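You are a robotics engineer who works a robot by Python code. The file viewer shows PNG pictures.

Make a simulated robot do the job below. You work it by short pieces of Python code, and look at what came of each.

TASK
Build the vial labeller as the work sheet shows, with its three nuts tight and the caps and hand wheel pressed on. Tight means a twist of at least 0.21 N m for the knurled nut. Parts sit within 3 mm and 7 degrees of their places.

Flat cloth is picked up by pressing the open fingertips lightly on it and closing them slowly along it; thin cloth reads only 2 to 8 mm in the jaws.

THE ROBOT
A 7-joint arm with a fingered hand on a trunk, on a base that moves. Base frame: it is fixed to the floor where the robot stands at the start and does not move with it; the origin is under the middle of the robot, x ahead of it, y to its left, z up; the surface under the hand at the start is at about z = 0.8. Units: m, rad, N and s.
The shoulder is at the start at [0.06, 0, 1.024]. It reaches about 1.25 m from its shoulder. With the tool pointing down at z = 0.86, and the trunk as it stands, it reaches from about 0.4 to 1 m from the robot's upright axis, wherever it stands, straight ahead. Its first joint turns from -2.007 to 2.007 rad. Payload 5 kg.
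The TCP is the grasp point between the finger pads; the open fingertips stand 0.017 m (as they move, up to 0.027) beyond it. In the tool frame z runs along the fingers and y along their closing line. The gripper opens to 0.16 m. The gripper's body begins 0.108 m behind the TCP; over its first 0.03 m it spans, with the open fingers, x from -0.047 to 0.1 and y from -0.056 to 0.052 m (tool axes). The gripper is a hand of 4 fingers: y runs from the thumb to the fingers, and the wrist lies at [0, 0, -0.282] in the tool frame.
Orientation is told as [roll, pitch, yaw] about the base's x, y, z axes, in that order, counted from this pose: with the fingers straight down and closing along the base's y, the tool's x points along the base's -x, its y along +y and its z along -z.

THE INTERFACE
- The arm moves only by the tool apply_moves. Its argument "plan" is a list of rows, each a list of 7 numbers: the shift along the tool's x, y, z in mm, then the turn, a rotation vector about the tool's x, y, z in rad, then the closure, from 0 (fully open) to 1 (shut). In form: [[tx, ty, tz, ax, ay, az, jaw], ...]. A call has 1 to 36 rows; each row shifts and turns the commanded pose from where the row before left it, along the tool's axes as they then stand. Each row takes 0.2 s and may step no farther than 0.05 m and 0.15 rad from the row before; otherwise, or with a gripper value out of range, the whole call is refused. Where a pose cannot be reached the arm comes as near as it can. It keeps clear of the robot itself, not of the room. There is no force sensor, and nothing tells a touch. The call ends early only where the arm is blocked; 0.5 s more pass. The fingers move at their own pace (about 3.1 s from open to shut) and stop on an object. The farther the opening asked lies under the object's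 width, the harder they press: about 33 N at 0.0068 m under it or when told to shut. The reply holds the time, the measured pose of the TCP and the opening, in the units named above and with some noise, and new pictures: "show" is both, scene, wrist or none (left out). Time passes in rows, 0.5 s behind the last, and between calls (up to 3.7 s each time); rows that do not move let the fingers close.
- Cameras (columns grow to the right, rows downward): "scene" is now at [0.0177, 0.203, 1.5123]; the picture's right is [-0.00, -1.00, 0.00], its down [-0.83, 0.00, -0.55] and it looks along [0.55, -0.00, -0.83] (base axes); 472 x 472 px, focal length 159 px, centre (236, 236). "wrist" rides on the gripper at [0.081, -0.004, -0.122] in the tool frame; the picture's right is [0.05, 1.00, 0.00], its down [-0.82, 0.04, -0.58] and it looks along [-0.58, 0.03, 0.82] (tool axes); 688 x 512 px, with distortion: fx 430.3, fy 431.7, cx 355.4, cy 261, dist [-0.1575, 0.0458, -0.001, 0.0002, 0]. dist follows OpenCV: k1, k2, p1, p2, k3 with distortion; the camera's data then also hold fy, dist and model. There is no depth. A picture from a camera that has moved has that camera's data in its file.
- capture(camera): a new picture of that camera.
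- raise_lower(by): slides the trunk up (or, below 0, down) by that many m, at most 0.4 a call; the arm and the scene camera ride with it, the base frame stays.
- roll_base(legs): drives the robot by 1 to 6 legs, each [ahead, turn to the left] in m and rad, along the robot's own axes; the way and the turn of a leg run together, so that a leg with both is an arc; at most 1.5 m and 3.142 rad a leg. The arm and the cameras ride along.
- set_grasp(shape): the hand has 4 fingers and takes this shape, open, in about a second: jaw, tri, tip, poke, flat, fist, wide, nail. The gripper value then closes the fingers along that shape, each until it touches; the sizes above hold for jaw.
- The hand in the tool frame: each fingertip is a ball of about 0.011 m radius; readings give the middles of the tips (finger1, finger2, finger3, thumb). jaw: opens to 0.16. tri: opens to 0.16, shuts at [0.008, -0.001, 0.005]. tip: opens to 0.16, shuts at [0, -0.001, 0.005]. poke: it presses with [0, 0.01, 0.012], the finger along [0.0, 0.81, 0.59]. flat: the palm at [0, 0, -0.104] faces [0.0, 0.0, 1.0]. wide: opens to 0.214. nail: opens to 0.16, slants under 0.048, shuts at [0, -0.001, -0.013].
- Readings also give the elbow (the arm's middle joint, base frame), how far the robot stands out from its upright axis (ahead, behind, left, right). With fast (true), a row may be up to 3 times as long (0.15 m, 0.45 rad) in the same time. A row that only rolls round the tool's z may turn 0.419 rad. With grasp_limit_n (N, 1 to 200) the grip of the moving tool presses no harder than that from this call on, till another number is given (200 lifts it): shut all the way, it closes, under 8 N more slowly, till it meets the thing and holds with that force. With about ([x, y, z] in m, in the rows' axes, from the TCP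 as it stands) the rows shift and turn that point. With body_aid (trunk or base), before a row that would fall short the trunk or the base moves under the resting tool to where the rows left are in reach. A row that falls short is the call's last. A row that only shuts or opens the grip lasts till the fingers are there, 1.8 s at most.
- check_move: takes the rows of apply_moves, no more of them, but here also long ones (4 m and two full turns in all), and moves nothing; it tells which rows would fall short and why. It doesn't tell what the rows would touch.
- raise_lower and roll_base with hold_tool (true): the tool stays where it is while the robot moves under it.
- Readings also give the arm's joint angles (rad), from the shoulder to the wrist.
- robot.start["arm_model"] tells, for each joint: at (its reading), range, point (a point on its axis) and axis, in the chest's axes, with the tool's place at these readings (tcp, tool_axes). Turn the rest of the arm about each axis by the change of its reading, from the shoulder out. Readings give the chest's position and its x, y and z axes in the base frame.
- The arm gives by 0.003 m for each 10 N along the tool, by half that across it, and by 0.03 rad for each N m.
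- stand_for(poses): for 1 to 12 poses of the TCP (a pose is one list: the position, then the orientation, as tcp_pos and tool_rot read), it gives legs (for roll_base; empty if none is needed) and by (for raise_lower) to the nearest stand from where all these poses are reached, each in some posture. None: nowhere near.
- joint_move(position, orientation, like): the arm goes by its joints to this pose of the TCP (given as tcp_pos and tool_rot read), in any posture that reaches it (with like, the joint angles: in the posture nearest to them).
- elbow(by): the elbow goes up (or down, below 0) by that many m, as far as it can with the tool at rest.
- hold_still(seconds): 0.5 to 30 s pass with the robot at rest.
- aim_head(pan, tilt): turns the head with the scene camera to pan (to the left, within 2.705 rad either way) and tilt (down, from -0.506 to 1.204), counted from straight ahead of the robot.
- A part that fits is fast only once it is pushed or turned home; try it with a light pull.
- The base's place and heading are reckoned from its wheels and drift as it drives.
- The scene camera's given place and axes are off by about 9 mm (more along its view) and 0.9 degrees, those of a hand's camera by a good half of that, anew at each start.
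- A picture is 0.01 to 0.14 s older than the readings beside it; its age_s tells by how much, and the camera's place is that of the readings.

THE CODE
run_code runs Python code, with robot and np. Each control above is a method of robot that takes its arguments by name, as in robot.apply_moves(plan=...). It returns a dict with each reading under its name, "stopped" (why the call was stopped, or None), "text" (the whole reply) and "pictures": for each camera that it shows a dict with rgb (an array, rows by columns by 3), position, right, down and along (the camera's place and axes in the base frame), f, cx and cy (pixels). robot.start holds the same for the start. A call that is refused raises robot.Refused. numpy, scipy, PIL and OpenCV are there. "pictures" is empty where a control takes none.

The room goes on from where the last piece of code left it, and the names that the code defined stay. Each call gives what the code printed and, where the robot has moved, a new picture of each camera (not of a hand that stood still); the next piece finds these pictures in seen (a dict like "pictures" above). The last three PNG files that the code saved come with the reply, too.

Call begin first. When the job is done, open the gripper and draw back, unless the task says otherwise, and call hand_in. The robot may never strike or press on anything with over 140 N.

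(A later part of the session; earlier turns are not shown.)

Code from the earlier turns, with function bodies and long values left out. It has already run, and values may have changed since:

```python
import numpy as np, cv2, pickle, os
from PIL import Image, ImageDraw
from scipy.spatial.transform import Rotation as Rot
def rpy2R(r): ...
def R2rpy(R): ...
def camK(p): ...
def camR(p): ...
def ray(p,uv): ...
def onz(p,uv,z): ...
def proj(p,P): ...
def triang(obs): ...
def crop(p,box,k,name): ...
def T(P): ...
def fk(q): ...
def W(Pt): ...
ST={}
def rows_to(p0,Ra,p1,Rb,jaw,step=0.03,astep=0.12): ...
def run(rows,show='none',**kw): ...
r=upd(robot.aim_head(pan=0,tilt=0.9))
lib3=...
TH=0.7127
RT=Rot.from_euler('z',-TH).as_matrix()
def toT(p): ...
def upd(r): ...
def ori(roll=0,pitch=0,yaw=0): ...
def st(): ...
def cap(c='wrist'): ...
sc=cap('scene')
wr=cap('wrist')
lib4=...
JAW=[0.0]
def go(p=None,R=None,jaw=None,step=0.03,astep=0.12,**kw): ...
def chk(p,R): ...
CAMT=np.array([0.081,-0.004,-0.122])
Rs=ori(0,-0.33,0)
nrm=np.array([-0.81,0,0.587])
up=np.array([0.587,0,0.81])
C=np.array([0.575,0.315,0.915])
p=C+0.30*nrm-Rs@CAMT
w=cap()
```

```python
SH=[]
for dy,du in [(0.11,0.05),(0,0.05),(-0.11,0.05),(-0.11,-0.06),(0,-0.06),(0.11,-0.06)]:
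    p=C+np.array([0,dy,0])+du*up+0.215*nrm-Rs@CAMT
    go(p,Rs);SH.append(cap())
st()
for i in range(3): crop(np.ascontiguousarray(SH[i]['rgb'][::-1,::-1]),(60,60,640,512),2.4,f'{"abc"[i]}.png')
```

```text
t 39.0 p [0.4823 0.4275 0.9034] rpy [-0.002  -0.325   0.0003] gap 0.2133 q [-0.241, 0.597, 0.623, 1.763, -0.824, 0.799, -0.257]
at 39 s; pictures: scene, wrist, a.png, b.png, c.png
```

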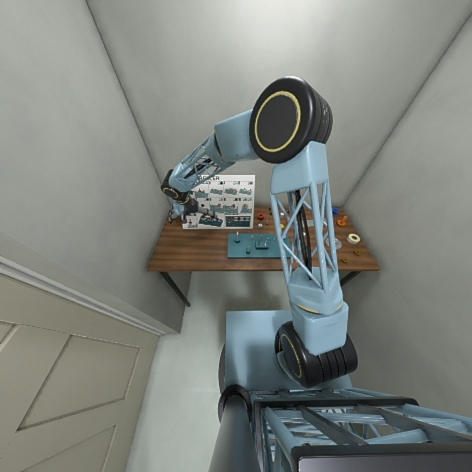

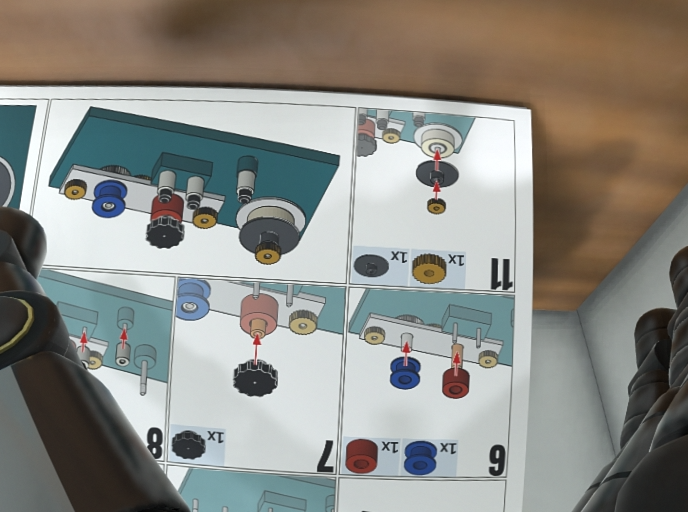

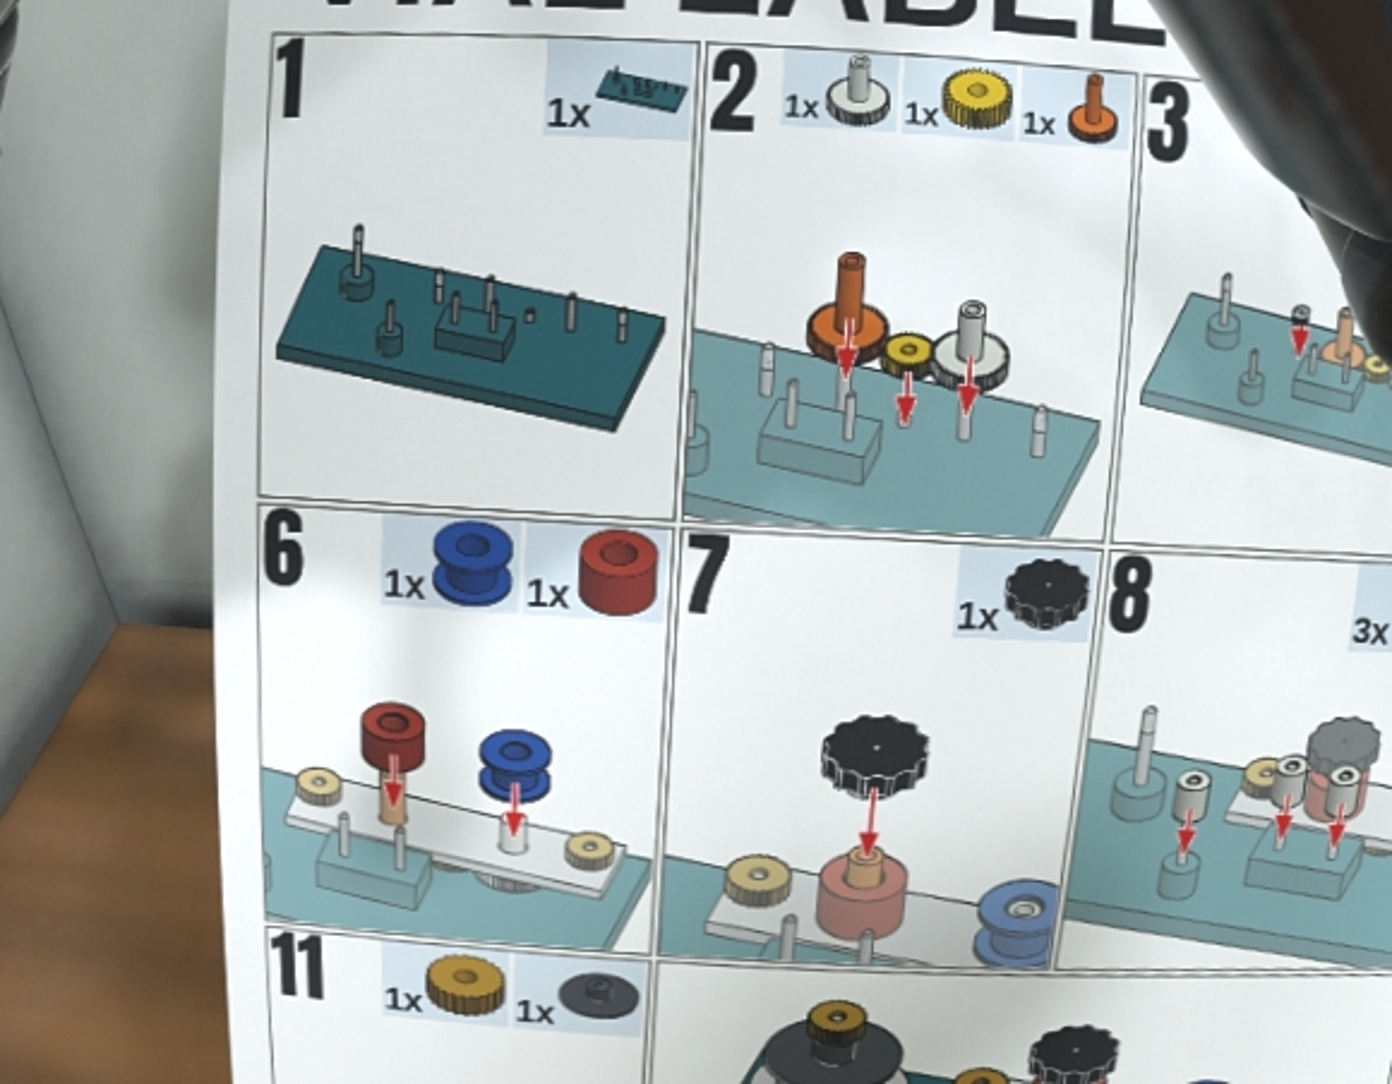

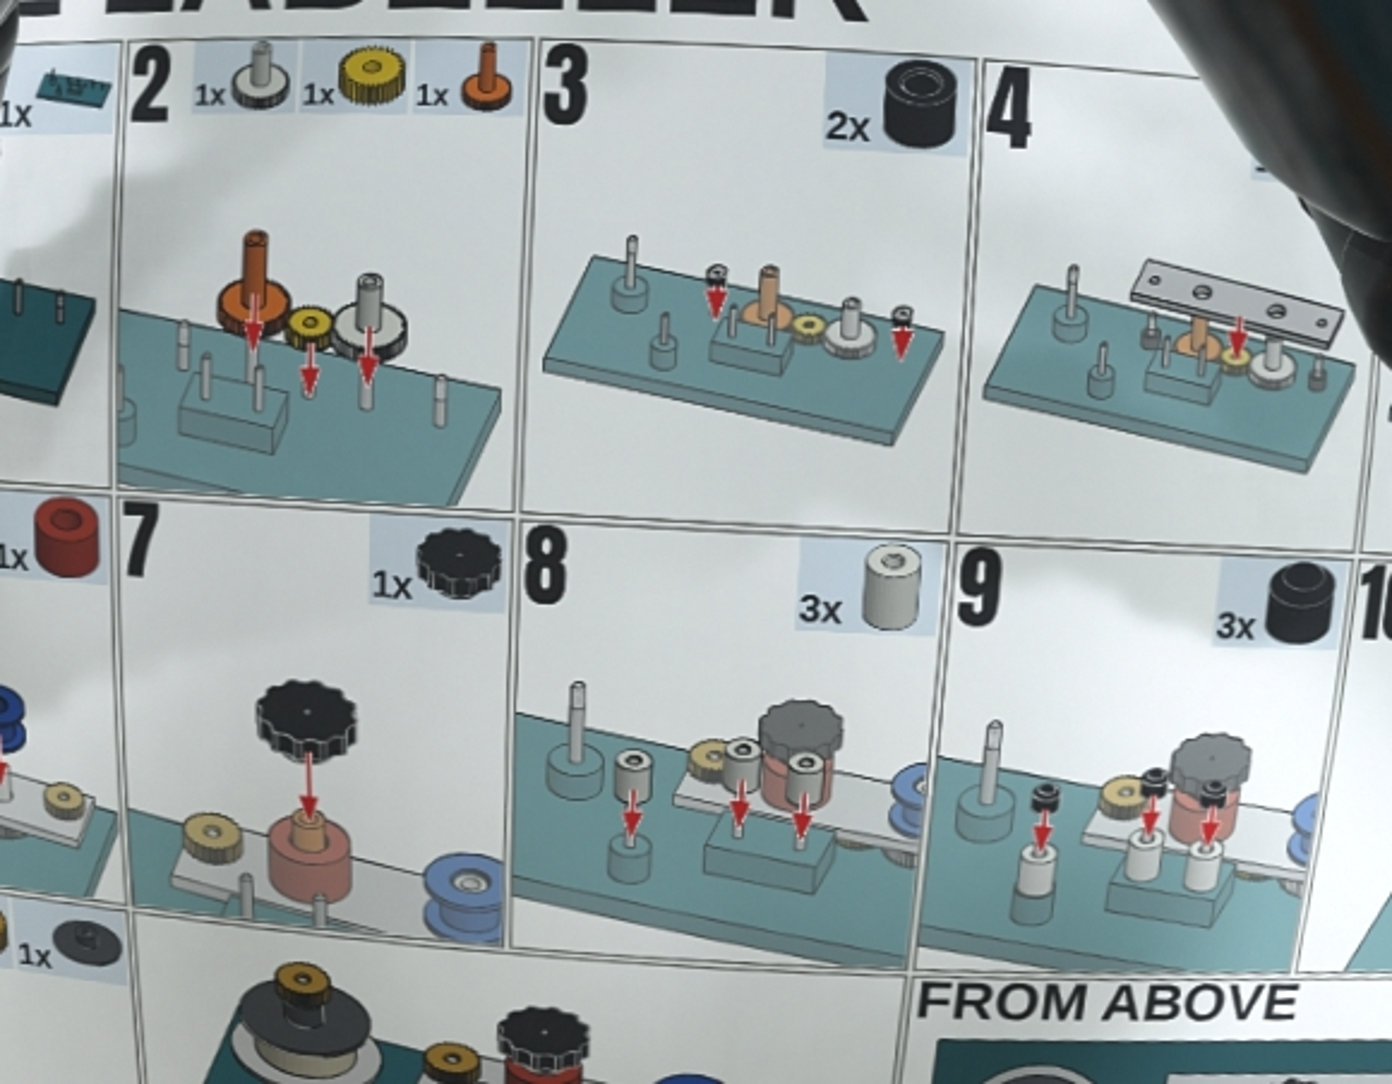

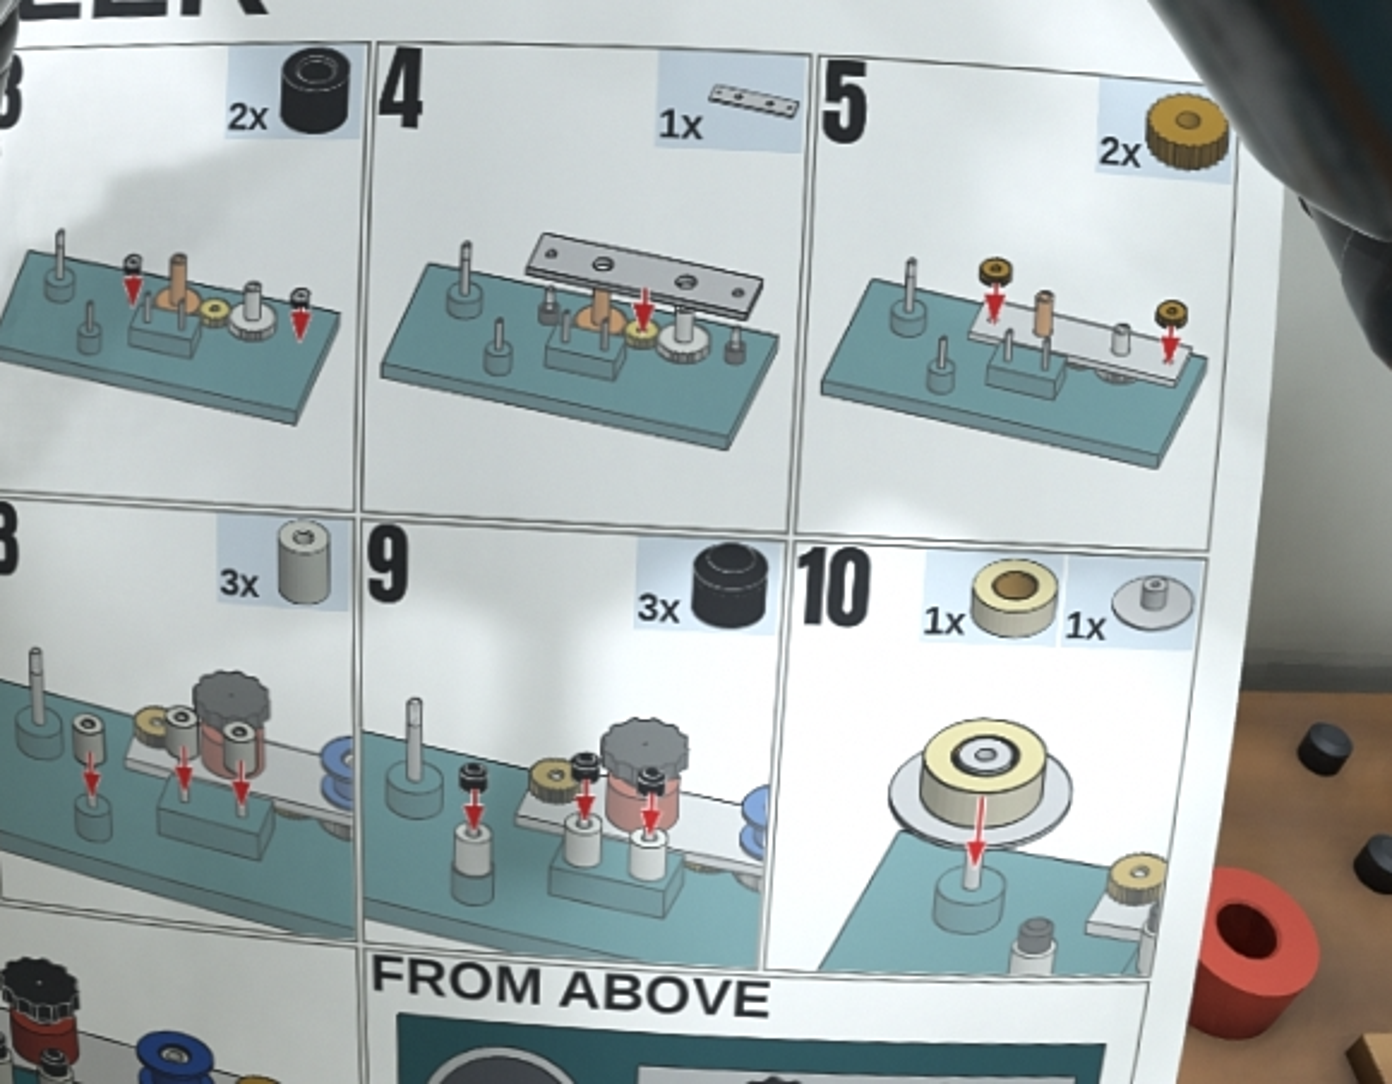

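```python
for i in range(3): crop(np.ascontiguousarray(SH[3+i]['rgb'][::-1,::-1]),(60,60,640,512),2.4,f'{"def"[i]}.png')
```

```text
at 39 s; pictures: d.png, e.png, f.png
```

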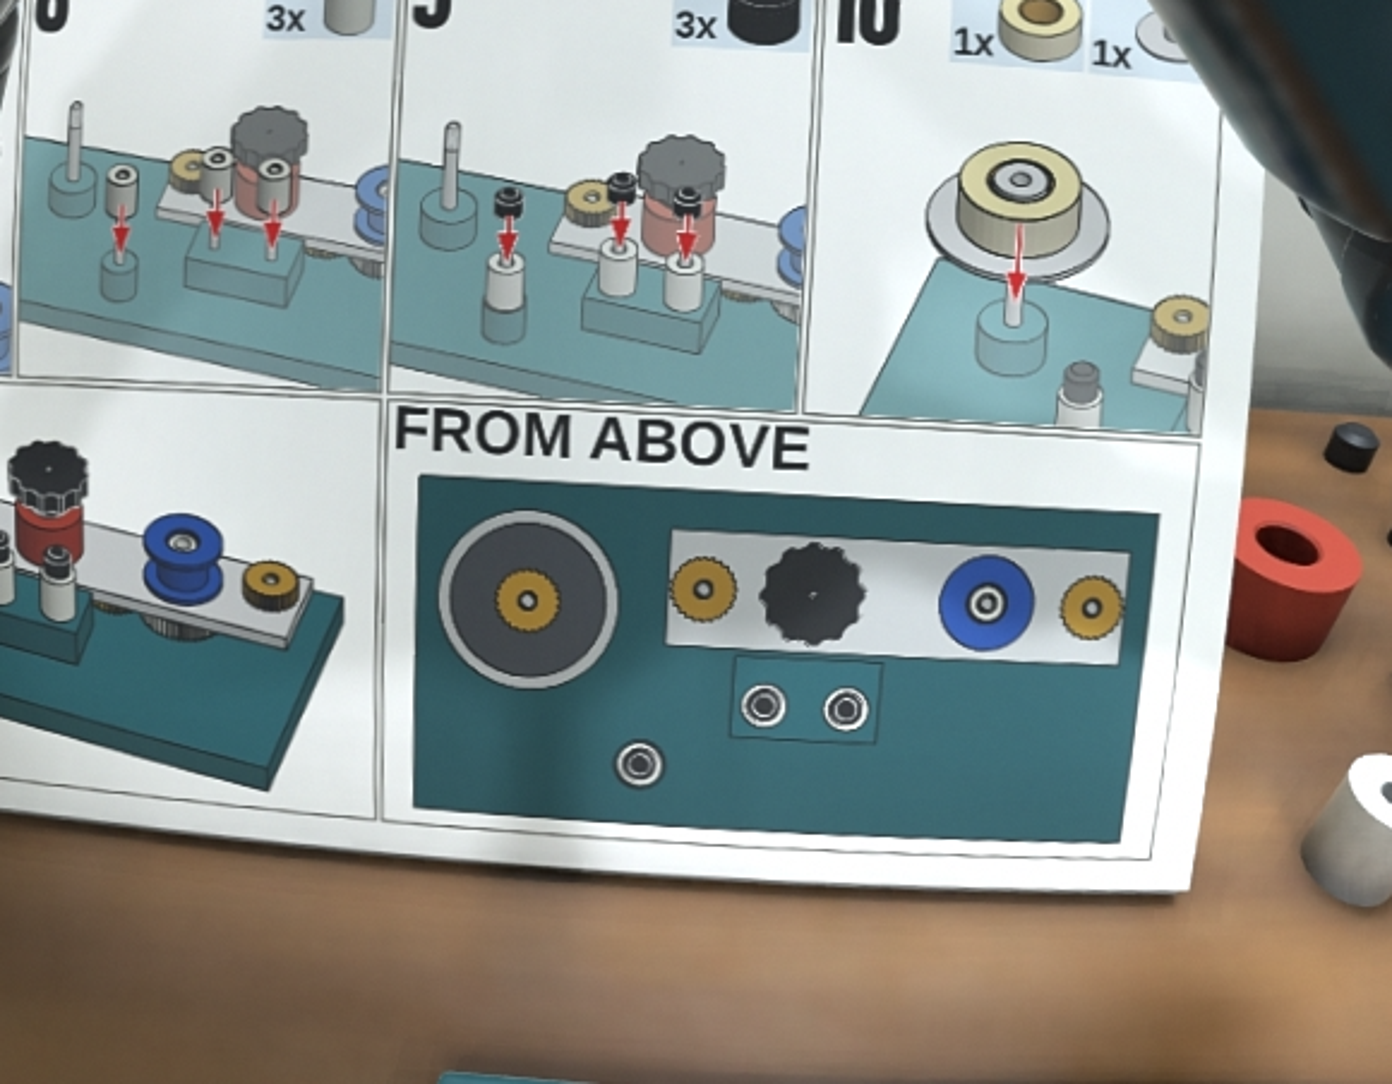

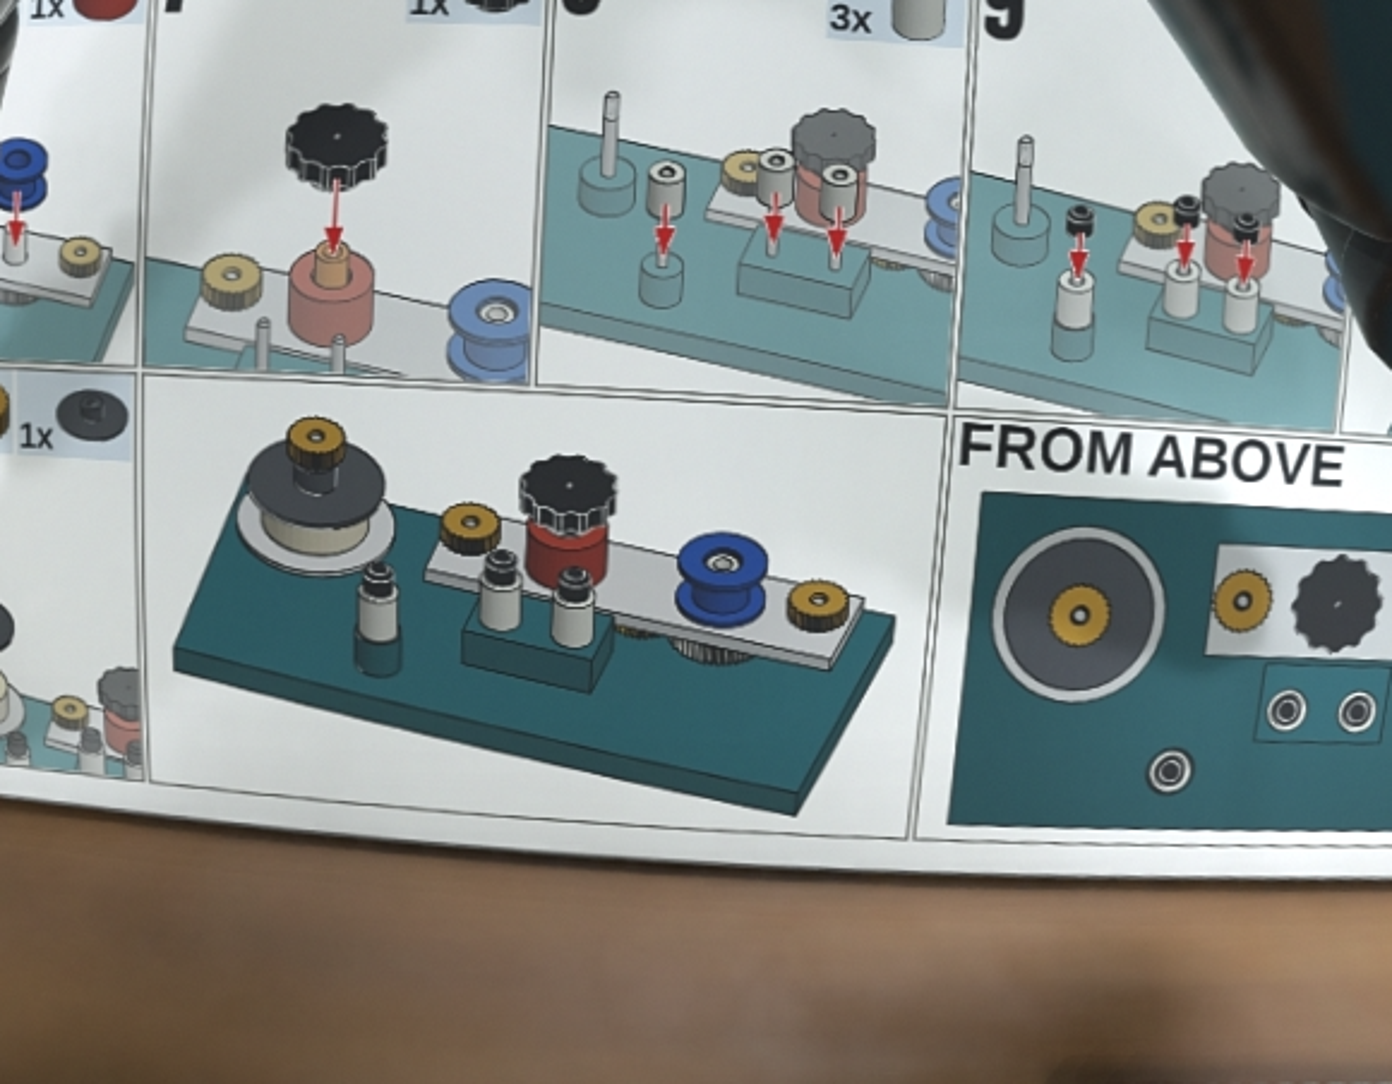

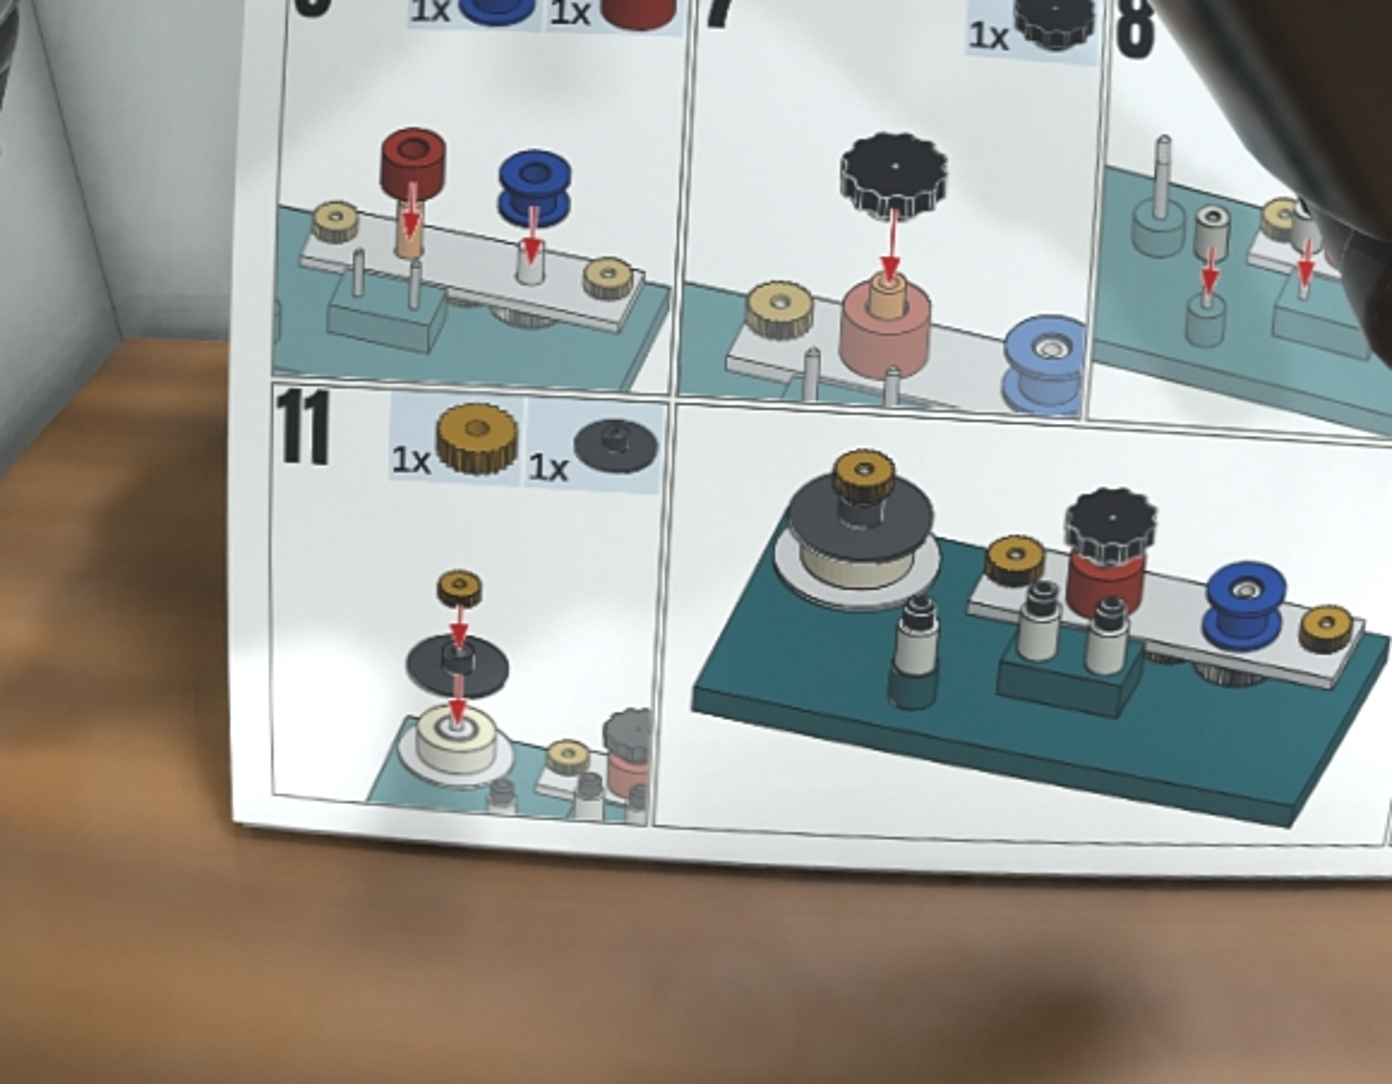

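```python
go(C+0.30*nrm-Rs@CAMT,Rs)
r=robot.capture(camera='wrist');print(r.keys())
for i in range(5):
    w=cap();print(w['position'],w['along'],w['right'],w['age_s'])
for i in range(6):
    r=upd(robot.hold_still(seconds=0.5));print(r['time_s'],r['tcp_pos'],r['tool_rot'],r['joint angles'],r['chest position'],r['robot x, y, heading'])
    w=cap();print('   ',RT.T@w['position'],RT.T@w['along'],ST['R'].T@(w['position']-ST['p']))
print(r['text'])
```

```text
dict_keys(['stopped', 'text', 'taken', 'pictures'])
[0.3279 0.3148 1.0913] [ 0.8094  0.0329 -0.5864] [-0.0522  0.9985 -0.0162] 0.052
[0.3279 0.3148 1.0913] [ 0.8094  0.0329 -0.5864] [-0.0522  0.9985 -0.0162] 0.052
[0.3279 0.3148 1.0913] [ 0.8094  0.0329 -0.5864] [-0.0522  0.9985 -0.0162] 0.052
[0.3279 0.3148 1.0913] [ 0.8094  0.0329 -0.5864] [-0.0522  0.9985 -0.0162] 0.052
[0.3279 0.3148 1.0913] [ 0.8094  0.0329 -0.5864] [-0.0522  0.9985 -0.0162] 0.052
41.2 [0.1302, 0.5345, 1.0016] [0.002, -0.331, 0.713] [0.042, 0.321, 0.759, 1.934, -0.609, 0.792, -0.51] [-0.1283, -0.1141, 1.0246] [-0.129, -0.1159, 0.717]
    [0.0433 0.4531 1.0929] [ 0.5918  0.5539 -0.5856] [ 0.0828 -0.0045 -0.125 ]
41.7 [0.1302, 0.5345, 1.0016] [0.003, -0.331, 0.713] [0.042, 0.321, 0.759, 1.934, -0.609, 0.792, -0.51] [-0.1283, -0.1142, 1.0246] [-0.129, -0.1159, 0.717]
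    [0.0432 0.4531 1.0928] [ 0.5917  0.554  -0.5855] [ 0.0829 -0.0043 -0.125 ]
42.2 [0.1302, 0.5345, 1.0016] [0.003, -0.331, 0.713] [0.042, 0.321, 0.759, 1.934, -0.609, 0.792, -0.51] [-0.1283, -0.1142, 1.0246] [-0.1289, -0.1159, 0.717]
    [0.0432 0.4531 1.0928] [ 0.5917  0.5541 -0.5855] [ 0.0829 -0.0043 -0.125 ]
42.8 [0.1302, 0.5345, 1.0016] [0.003, -0.331, 0.713] [0.042, 0.321, 0.759, 1.934, -0.609, 0.792, -0.51] [-0.1283, -0.1142, 1.0246] [-0.1289, -0.1159, 0.717]
    [0.0432 0.4531 1.0928] [ 0.5917  0.5541 -0.5855] [ 0.0829 -0.0043 -0.125 ]
43.3 [0.1302, 0.5345, 1.0016] [0.003, -0.331, 0.713] [0.042, 0.321, 0.759, 1.934, -0.609, 0.792, -0.51] [-0.1283, -0.1142, 1.0246] [-0.1289, -0.1159, 0.717]
    [0.0432 0.4531 1.0928] [ 0.5917  0.5541 -0.5855] [ 0.0829 -0.0043 -0.125 ]
43.8 [0.1302, 0.5345, 1.0016] [0.003, -0.331, 0.713] [0.042, 0.321, 0.759, 1.934, -0.609, 0.792, -0.51] [-0.1283, -0.1142, 1.0246] [-0.129, -0.1159, 0.717]
    [0.0432 0.4531 1.0928] [ 0.5917  0.5541 -0.5855] [ 0.0829 -0.0043 -0.125 ]
time_s: 43.8
tcp_pos: [0.1302, 0.5345, 1.0016]
tool_rot: [0.003, -0.331, 0.713]
finger_gap: 0.2133
shape: wide
fingertips: [[0.0306, 0.1187, -0.0112], [0.001, 0.1191, -0.0128], [-0.03, 0.1184, -0.0122], [-0.0001, -0.1205, -0.0159]]
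joint angles: [0.042, 0.321, 0.759, 1.934, -0.609, 0.792, -0.51]
elbow: [0.0436, 0.064, 1.4912]
trunk travel left (down, up): [-0.379, 0.611]
robot x, y, heading: [-0.129, -0.1159, 0.717]
stands out: [0.66, 0.31, 0.45, 0.35]
chest position: [-0.1283, -0.1142, 1.0246]
chest axes: [[0.7533, 0.6577, -0.0001], [-0.6577, 0.7533, -0.0002], [-0.0001, 0.0002, 1.0]]
head pan, tilt: [-0.002, 0.901]
at 44 s; pictures: scene, wrist
```

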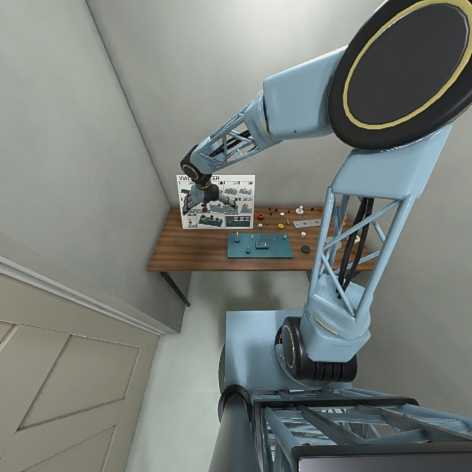

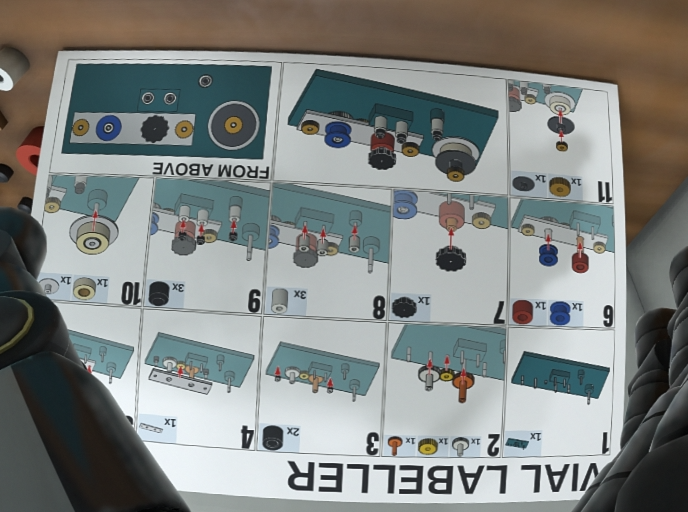

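```python
def rel(w):
    return w['tR'].T@(w['position']-w['tp']), w['tR'].T@camR(w)
for w in SH:
    t_,R_=rel(w);print(t_,Rot.from_matrix(R_).as_rotvec())
def capf():
    upd(robot.hold_still(seconds=0.5)); w=cap(); w['q']=np.array(ST['r']['joint angles']); w['chest']=RT@np.array(ST['r']['chest position']); w['cax']=np.array(ST['r']['chest axes']); return w
CAL=[capf()]
side=np.array([0,1.,0])
views=[(0,0,0.6,0.29),(0,0,-0.6,0.29),(0.35,0,0,0.29),(-0.35,0,0,0.29),(0,0.35,0,0.27),(0,-0.25,0,0.27),(0.25,0.3,0.5,0.3),(-0.25,0.3,-0.5,0.3),(0.3,0.2,-0.6,0.3),(-0.3,0.2,0.6,0.3),(0,0.3,1.1,0.32),(0,0.3,-1.1,0.32),(0,0.1,0,0.23),(0,0.1,0,0.36)]
tips=np.array([[0.03,0.13,0],[-0.03,0.13,0],[0,-0.132,0],[0.05,0.13,-0.06],[-0.05,0.13,-0.06],[0,-0.132,-0.06]])
plan=[]
for a,b,c,d in views:
    Q=Rot.from_rotvec(up*a).as_matrix()@Rot.from_rotvec(side*b).as_matrix()@Rot.from_rotvec(nrm*c).as_matrix()
    R=Q@Rs;p=C+[0,-0.03,0]+Q@nrm*d-R@CAMT
    P=p+tips@R.T
    print(p,R2rpy(R),'clear',((P-C)@nrm).min().round(3),P[:,2].min().round(3),P[:,1].max().round(3),chk(p,R)[:40])
    plan.append((p,R))
```

```text
[ 0.0831 -0.0042 -0.121 ] [-0.4937 -0.4665  1.466 ]
[ 0.0813 -0.0045 -0.1221] [-0.4906 -0.4667  1.468 ]
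[ 0.0814 -0.0059 -0.1245] [-0.4959 -0.4651  1.4669]
[ 0.0807 -0.0038 -0.1232] [-0.4919 -0.4649  1.4694]
[ 0.0817 -0.0052 -0.1231] [-0.4883 -0.4667  1.4667]
[ 0.0821 -0.0041 -0.1239] [-0.4884 -0.4675  1.4659]
[0.4554 0.286  0.9948] [-0.4866 -0.2099  0.4917] clear 0.126 0.929 0.436 every row is in reach
fingertips at the 
[0.458  0.2906 0.9985] [ 0.4866 -0.2099 -0.4917] clear 0.126 0.938 0.412 every row is in reach
fingertips at the 
[0.4622 0.2395 0.9917] [ 0.2161 -0.3518  0.212 ] clear 0.091 0.965 0.368 every row is in reach
fingertips at the 
[0.4644 0.3381 0.9901] [-0.2161 -0.3518 -0.212 ] clear 0.073 0.954 0.487 every row is in reach
fingertips at the 
[0.5024 0.289  1.0153] [0.   0.02 0.  ] clear 0.093 1.015 0.419 every row is in reach
fingertips at the 
[0.4585 0.289  0.9568] [ 0.   -0.58  0.  ] clear 0.108 0.94 0.419 every row is in reach
fingertips at the 
[0.4818 0.2498 1.0322] [-0.1638 -0.0408  0.6052] clear 0.097 1.01 0.391 every row is in reach
fingertips at the 
[0.4863 0.3267 1.0335] [ 0.1638 -0.0408 -0.6052] clear 0.076 1.012 0.454 every row is in reach
fingertips at the 
[0.4743 0.2457 1.0244] [ 0.5571  0.0289 -0.2369] clear 0.128 0.955 0.36 every row is in reach
fingertips at the 
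[0.4726 0.3308 1.0202] [-0.5571  0.0289  0.2369] clear 0.103 0.951 0.481 every row is in reach
fingertips at the 
[0.4664 0.2832 1.0507] [-0.5833  0.2406  0.8486] clear 0.133 0.974 0.409 every row is in reach
fingertips at the 
[0.4721 0.2904 1.055 ] [ 0.5833  0.2406 -0.8486] clear 0.111 0.984 0.371 every row is in reach
fingertips at the 
[0.5098 0.289  0.9676] [ 0.   -0.23  0.  ] clear 0.064 0.961 0.419 every row is in reach
fingertips at the 
[0.4126 0.289  1.0541] [ 0.   -0.23  0.  ] clear 0.193 1.047 0.419 every row is in reach
fingertips at the
at 44 s; pictures: scene, wrist
```

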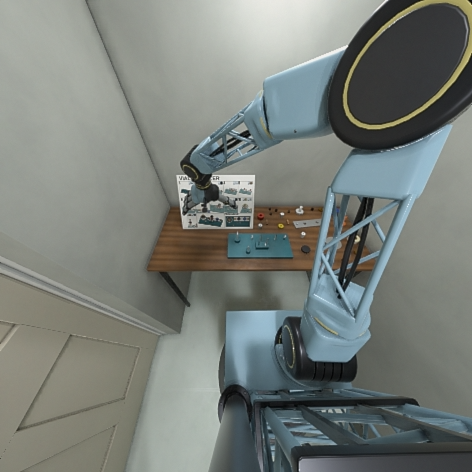

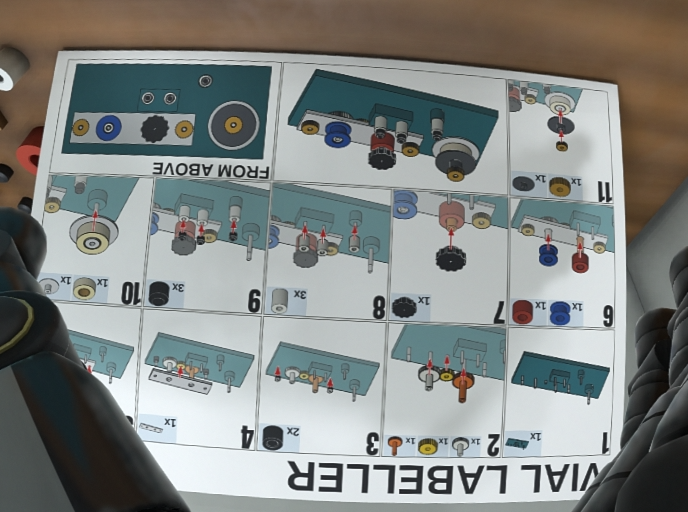

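```python
order=[0,9,10,6,2,8,11,7,4,3,1,5,12,13]
mid=C+[0,-0.03,0]+0.33*nrm-Rs@CAMT
for i in order:
    p,R=plan[i]
    r=go(p,R)
    if r.get('stopped'): break
    w=capf();CAL.append(w);print(i,ST['p']-p,Rot.from_matrix(R.T@ST['R']).as_rotvec(),ST['r']['joint angles'])
Image.fromarray(np.vstack([np.hstack([cv2.resize(w['rgb'],(344,256)) for w in CAL[k*5:k*5+5]]) for k in range(3)])).save('a.png')
```

```text
0 [ 0.0005 -0.001  -0.0003] [ 0.0041  0.0027 -0.0032] [-0.122, 0.405, 0.7, 1.89, -0.911, 1.103, -0.726]
9 [-0.001   0.0006  0.0026] [-0.0051 -0.0019  0.0043] [-0.286, 0.634, 0.642, 1.475, -0.77, 1.583, -0.738]
10 [-0.0005  0.0007 -0.001 ] [ 0.0046 -0.002   0.0016] [-0.148, 0.503, 0.759, 1.684, -0.922, 1.47, -1.311]
6 [ 0.0002 -0.0004  0.0006] [-0.0038  0.0029  0.0005] [0.194, 0.433, 0.855, 1.733, -0.536, 1.138, -1.323]
2 [-0.0023 -0.0009 -0.0005] [ 0.0056  0.     -0.0012] [0.431, 0.265, 0.848, 2.068, -0.082, 0.518, -1.391]
8 [0.0018 0.0008 0.0003] [ 0.0011  0.003  -0.0008] [0.478, 0.34, 0.785, 1.932, 0.386, 0.754, -1.332]
11 [-0.0006 -0.0002 -0.0006] [-0.0044  0.0025  0.0006] [0.358, 0.202, 0.71, 2.019, 0.555, 0.559, -0.75]
7 [ 0.0008 -0.      0.0002] [ 0.0019 -0.0006  0.0024] [-0.086, 0.374, 0.506, 1.702, -0.187, 0.951, -0.318]
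4 [-0.0016  0.0007 -0.0008] [ 0.0001  0.     -0.0033] [-0.007, 0.497, 0.597, 1.585, -0.283, 1.168, -0.906]
3 [ 0.0012 -0.0013  0.001 ] [ 0.0005 -0.0058  0.0029] [-0.377, 0.438, 0.412, 1.74, -0.674, 1.086, -0.209]
1 [-0.0006 -0.0002  0.0006] [0.0028 0.0056 0.0041] [0.169, 0.204, 0.635, 2.112, 0.049, 0.358, -0.74]
5 [ 0.0016  0.0014 -0.0017] [-0.0026 -0.      0.0006] [-0.433, 0.246, 0.192, 2.15, -0.995, 0.438, -0.105]
12 [-0.002  -0.0017  0.001 ] [-0.0023 -0.002  -0.0013] [-0.141, 0.407, 0.422, 1.805, -0.391, 0.794, -0.799]
13 [ 0.002   0.0012 -0.0012] [ 0.0033  0.003  -0.0032] [-0.131, 0.178, 0.482, 1.913, -0.274, 0.902, -0.817]
at 73 s; pictures: scene, wrist, a.png
```

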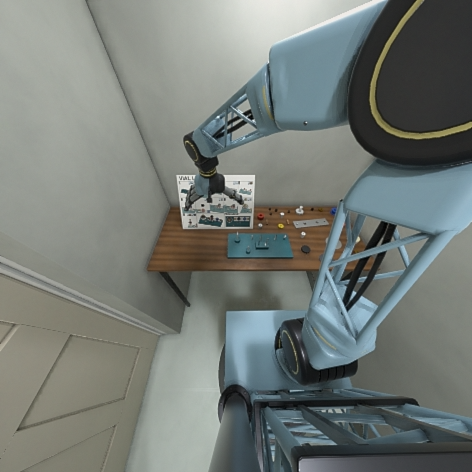

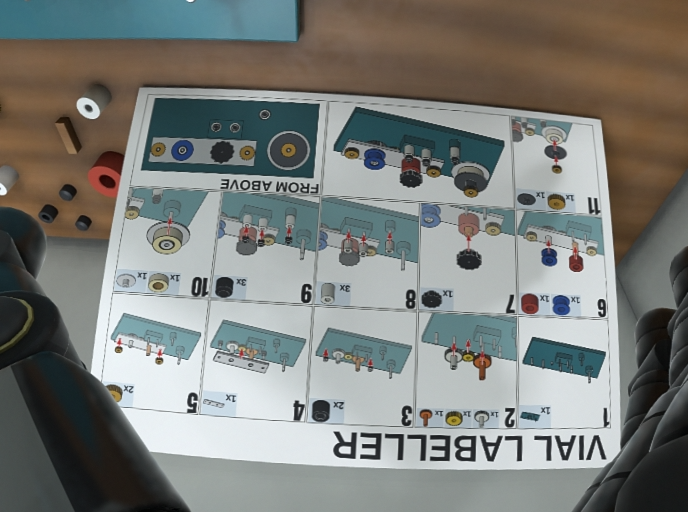

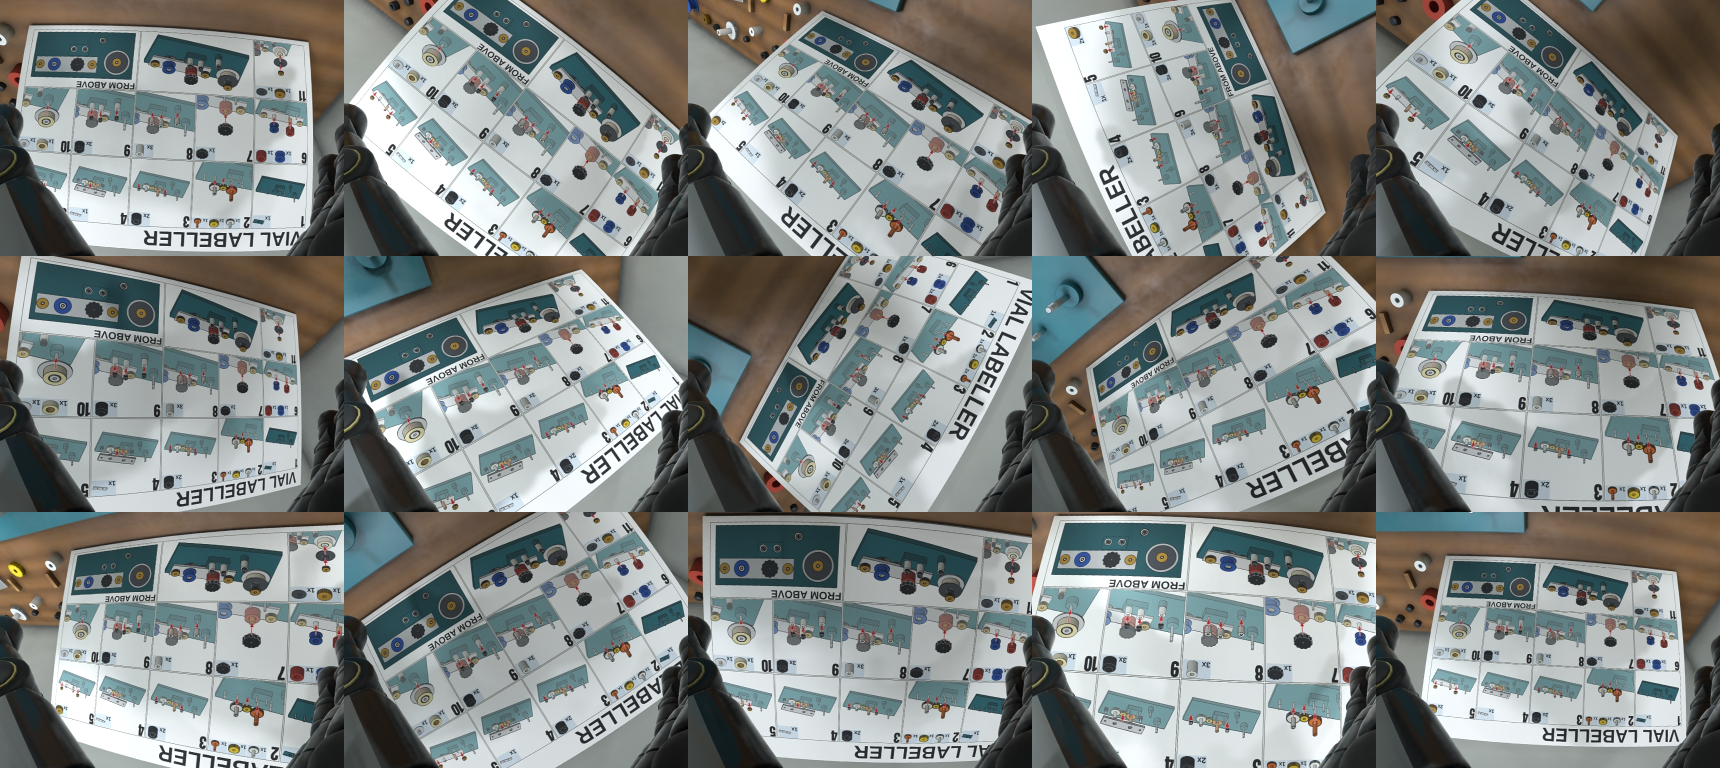

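```python
from scipy.optimize import least_squares
ALL=CAL+SH
ex=np.array([0,-1.,0]);nn=nrm/np.linalg.norm(nrm);ey=np.cross(ex,nn); ey*=np.sign(-ey[2])
S=1500.;Wd,Hd=720,540
gx,gy=np.meshgrid((np.arange(Wd)-Wd/2)/S,(np.arange(Hd)-Hd/2)/S)
G=C+gx.reshape(-1,1)*ex+gy.reshape(-1,1)*ey
hm=np.zeros((512,688),np.uint8)+255
cv2.fillPoly(hm,[np.array([[0,200],[55,200],[55,300],[130,400],[200,511],[0,511]]),np.array([[687,240],[625,300],[612,440],[560,511],[687,511]])],0)
def rect(w):
    uv=proj(w,G).reshape(Hd,Wd,2).astype(np.float32)
    g=cv2.cvtColor(w['rgb'],cv2.COLOR_RGB2GRAY)
    return cv2.remap(g,uv[...,0],uv[...,1],cv2.INTER_CUBIC), cv2.erode(cv2.remap(hm,uv[...,0],uv[...,1],cv2.INTER_NEAREST),np.ones((25,25),np.uint8))
def hp(g):
    g=np.log(g.astype(np.float32)+20);g=cv2.GaussianBlur(g,(0,0),1.0)-cv2.GaussianBlur(g,(0,0),6);return np.clip(128+g*150,0,255).astype(np.uint8)
RC=[rect(w) for w in ALL]
ref,refm=RC[14];m=refm.copy();m[:45]=0;m[-50:]=0;m[:,:50]=0;m[:,-50:]=0
pts=cv2.goodFeaturesToTrack(hp(ref),300,0.05,14,mask=m,blockSize=7)
sift=cv2.SIFT_create();k0,d0=sift.detectAndCompute(ref,refm)
OBS=[]
for i,(g,mm) in enumerate(RC):
    k1,d1=sift.detectAndCompute(g,mm)
    ms=[a for a,b in cv2.BFMatcher().knnMatch(d0,d1,k=2) if a.distance<0.75*b.distance]
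    H,inl=cv2.findHomography(np.float32([k0[a.queryIdx].pt for a in ms]),np.float32([k1[a.trainIdx].pt for a in ms]),cv2.RANSAC,2)
    gw=cv2.warpPerspective(g,H,(Wd,Hd),flags=cv2.INTER_CUBIC|cv2.WARP_INVERSE_MAP);mw=cv2.warpPerspective(mm,H,(Wd,Hd),flags=cv2.INTER_NEAREST|cv2.WARP_INVERSE_MAP)
    p1,ok,er=cv2.calcOpticalFlowPyrLK(hp(ref),hp(gw),pts,None,winSize=(19,19),maxLevel=0)
    ok=(ok[:,0]>0)&(np.linalg.norm(p1-pts,axis=2)[:,0]<1.5)&(mw[pts[:,0,1].astype(int),pts[:,0,0].astype(int)]>0)
    q=cv2.perspectiveTransform(p1,H)[:,0]
    uv=proj(ALL[i],C+((q[:,0:1]-Wd/2)*ex+(q[:,1:2]-Hd/2)*ey)/S)
    OBS.append((np.where(ok)[0],uv[ok]));print(i,inl.sum(),ok.sum(),np.std(p1[ok]-pts[ok]).round(2),end=' | ')
P2=(pts[:,0]-[Wd/2,Hd/2])/S
K0,D0=camK(ALL[0])
N=len(ALL)
def PW(P2): return C+P2[:,:1]*ex+P2[:,1:2]*ey
def projm(Pw,rv,t,K,D):
    c=(Pw-t)@Rot.from_rotvec(rv).as_matrix();x=c[:,0]/c[:,2];y=c[:,1]/c[:,2];r2=x*x+y*y;f=1+D[0]*r2+D[1]*r2*r2
    return np.c_[K[0,0]*(x*f+2*D[2]*x*y+D[3]*(r2+2*x*x))+K[0,2],K[1,1]*(y*f+D[2]*(r2+2*y*y)+2*D[3]*x*y)+K[1,2]]
x0=np.r_[np.concatenate([np.r_[Rot.from_matrix(camR(w)).as_rotvec(),w['position']] for w in ALL]),P2.ravel(),np.zeros(6)]
def unpack(x):
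    K=K0.copy();D=D0.copy();e=x[-6:];K[0,0]+=e[0];K[1,1]+=e[1];K[0,2]+=e[2];K[1,2]+=e[3];D[0]+=e[4];D[1]+=e[5]
    return x[:6*N].reshape(N,6),x[6*N:-6].reshape(-1,2),K,D
def res(x,wk):
    c,p,K,D=unpack(x);Pw=PW(p)
    return np.r_[np.concatenate([(projm(Pw[ix],c[i,:3],c[i,3:],K,D)-uv).ravel() for i,(ix,uv) in enumerate(OBS)]),(p-P2).ravel()*5,x[-6:]*wk]
import time;t0=time.time()
sol=least_squares(res,x0,args=(1e-3,),loss='soft_l1',f_scale=0.3,x_scale='jac',max_nfev=12)
print();print(time.time()-t0,np.sqrt(np.mean(sol.fun**2)),sol.x[-6:])
```

```text
0 707 224 0.11 | 1 626 197 0.1 | 2 633 193 0.1 | 3 730 213 0.1 | 4 611 210 0.1 | 5 674 226 0.12 | 6 695 216 0.1 | 7 676 221 0.11 | 8 601 206 0.11 | 9 562 183 0.15 | 10 609 198 0.12 | 11 640 210 0.1 | 12 593 212 0.1 | 13 414 153 0.11 | 14 2467 235 0.0 | 15 221 111 0.13 | 16 401 150 0.11 | 17 273 103 0.11 | 18 236 84 0.12 | 19 277 105 0.12 | 20 170 82 0.14 | 
11.439733266830444 4.192531622757015 [ 0.3759  0.3246  0.0272 -0.004   0.0021  0.003 ]
at 73 s; pictures: none, as the robot has not moved
```

```python
t0=time.time()
sol=least_squares(res,x0,args=(1e-3,),x_scale='jac',max_nfev=15)
print(time.time()-t0,np.sqrt(np.mean(sol.fun**2)),np.abs(sol.fun).max(),sol.x[-6:])
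cB,pB,KB,DB=unpack(sol.x)
def handeye(useTCP,idx):
    def r2(y):
        Rg=Rot.from_rotvec(y[:3]).as_matrix();tg=y[3:6];sc_=y[6];Rx=Rot.from_rotvec(y[7:10]).as_matrix();tx=y[10:13];out=[]
        for i in idx:
            w=ALL[i];Rc=Rg@Rot.from_rotvec(cB[i,:3]).as_matrix();tc=C+tg+sc_*Rg@(cB[i,3:]-C)
            if useTCP: Ra,ta=w['tR'],w['tp']
            else: Ra,ta=camR(w),w['position']
            Rt=Rc@Rx.T;tt=tc-Rt@tx
            out.append(np.r_[(tt-ta)*1000,Rot.from_matrix(Rt@Ra.T).as_rotvec()*300])
        return np.concatenate(out)
    y0=np.r_[np.zeros(6),1,([-0.49,-0.466,1.467] if useTCP else [0,0,0]),(CAMT if useTCP else [0,0,0])]
    so=least_squares(r2,y0);cov=np.linalg.inv(so.jac.T@so.jac)*np.mean(so.fun**2)
    print(so.x,'\nsd',np.sqrt(np.diag(cov)));print(so.fun.reshape(-1,6).std(0));return so
so1=handeye(True,range(N));so2=handeye(False,range(N));print(np.c_[so1.fun.reshape(-1,6),so2.fun.reshape(-1,6)].round(2))
```

```text
12.776088953018188 0.055698523910212315 1.0290904560067702 [-0.0036 -0.0103 -0.6645 -0.8    -0.0004  0.0004]
[-0.0029 -0.1038 -0.0044 -0.0119 -0.0054  0.0163  0.9341 -0.4884 -0.4727  1.4636  0.0758 -0.0073 -0.1216] 
sd [0.001  0.0008 0.001  0.0004 0.0003 0.0004 0.0014 0.0009 0.0008 0.0012 0.0004 0.0003 0.0006]
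[0.7335 0.5107 0.6697 0.3759 0.3236 0.2446]
[-0.0054 -0.1034 -0.0028 -0.0133 -0.0058  0.0164  0.9348 -0.0023 -0.0052 -0.0072 -0.0034  0.0035  0.003 ] 
sd [0.0007 0.0006 0.0008 0.0004 0.0002 0.0003 0.0012 0.0006 0.0006 0.0009 0.0002 0.0002 0.0005]
[0.5515 0.5005 0.484  0.2955 0.3149 0.225 ]
[[-0.93 -0.49  0.95 -0.51  0.36  0.13  0.87 -0.51 -0.5  -0.15  0.14  0.03]
 [-0.49  0.31  1.3   0.43 -0.09 -0.56 -0.29 -0.54 -0.23  0.33 -0.31 -0.17]
 [-0.32  0.06 -0.97 -0.14  0.03  0.21  0.38 -0.47 -0.31 -0.05  0.03 -0.08]
 [ 0.54 -0.64 -0.13 -0.2   0.06  0.09 -0.48  0.42 -0.16  0.28  0.05 -0.05]
 [-0.57 -0.22 -0.69 -0.01  0.2   0.11  0.66 -0.36  0.71 -0.32  0.69  0.06]
 [ 1.43  0.47 -0.52  0.43  0.28  0.3  -0.01 -0.23 -0.03 -0.28 -0.31  0.37]
 [-0.4  -0.1  -0.43 -0.05  0.02  0.24 -0.31 -0.33 -0.18 -0.39  0.33  0.26]
 [ 0.65 -0.26  0.57 -0.15  0.02  0.12 -0.33 -0.22  0.21 -0.5   0.22 -0.61]
 [-0.58  0.    0.1  -0.31  0.05  0.1  -0.09  0.55 -0.15  0.13 -0.23  0.09]
 [ 0.72 -0.15  0.61  0.45  0.31 -0.26 -0.81  0.89  0.36 -0.08 -0.51 -0.24]
 [-0.33  0.26 -0.47  0.27  0.41  0.03 -0.96 -0.15  0.64  0.09 -0.24  0.07]
 [ 0.35  0.06 -0.97 -0.15 -0.9  -0.19  1.19 -0.75 -0.27  0.39 -0.55  0.18]
 [-0.89 -0.62  0.69  0.25 -0.41 -0.04  0.19  0.57  0.33  0.19  0.42 -0.1 ]
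 [ 0.86  1.45 -0.28 -0.05  0.27  0.06 -0.55  0.16  0.37  0.21  0.03 -0.24]
 [-1.06  0.27 -0.23 -0.37 -0.2  -0.19  0.23  0.09  0.11  0.41  0.01  0.18]
 [ 0.26 -0.06 -0.83 -0.01 -0.22  0.14  0.67 -0.13  0.96 -0.32  0.41 -0.18]
 [ 1.36 -0.82 -0.12  0.37 -0.24 -0.1   0.52 -0.65  0.26  0.3  -0.2   0.36]
 [-0.46 -0.13  0.96  0.59 -0.5   0.42 -0.32  1.02 -0.7  -0.43  0.26 -0.06]
 [ 0.76  0.96 -0.57  0.31 -0.01 -0.19 -0.1   0.08 -1.07 -0.47 -0.12  0.25]
 [-0.45 -0.32  0.51 -0.72  0.22 -0.39 -0.54  0.66  0.23 -0.18 -0.12 -0.04]
 [-0.45 -0.03  0.5  -0.75  0.42 -0.41  0.07 -0.11 -0.59  0.01  0.27 -0.15]]
at 73 s; pictures: none, as the robot has not moved
```

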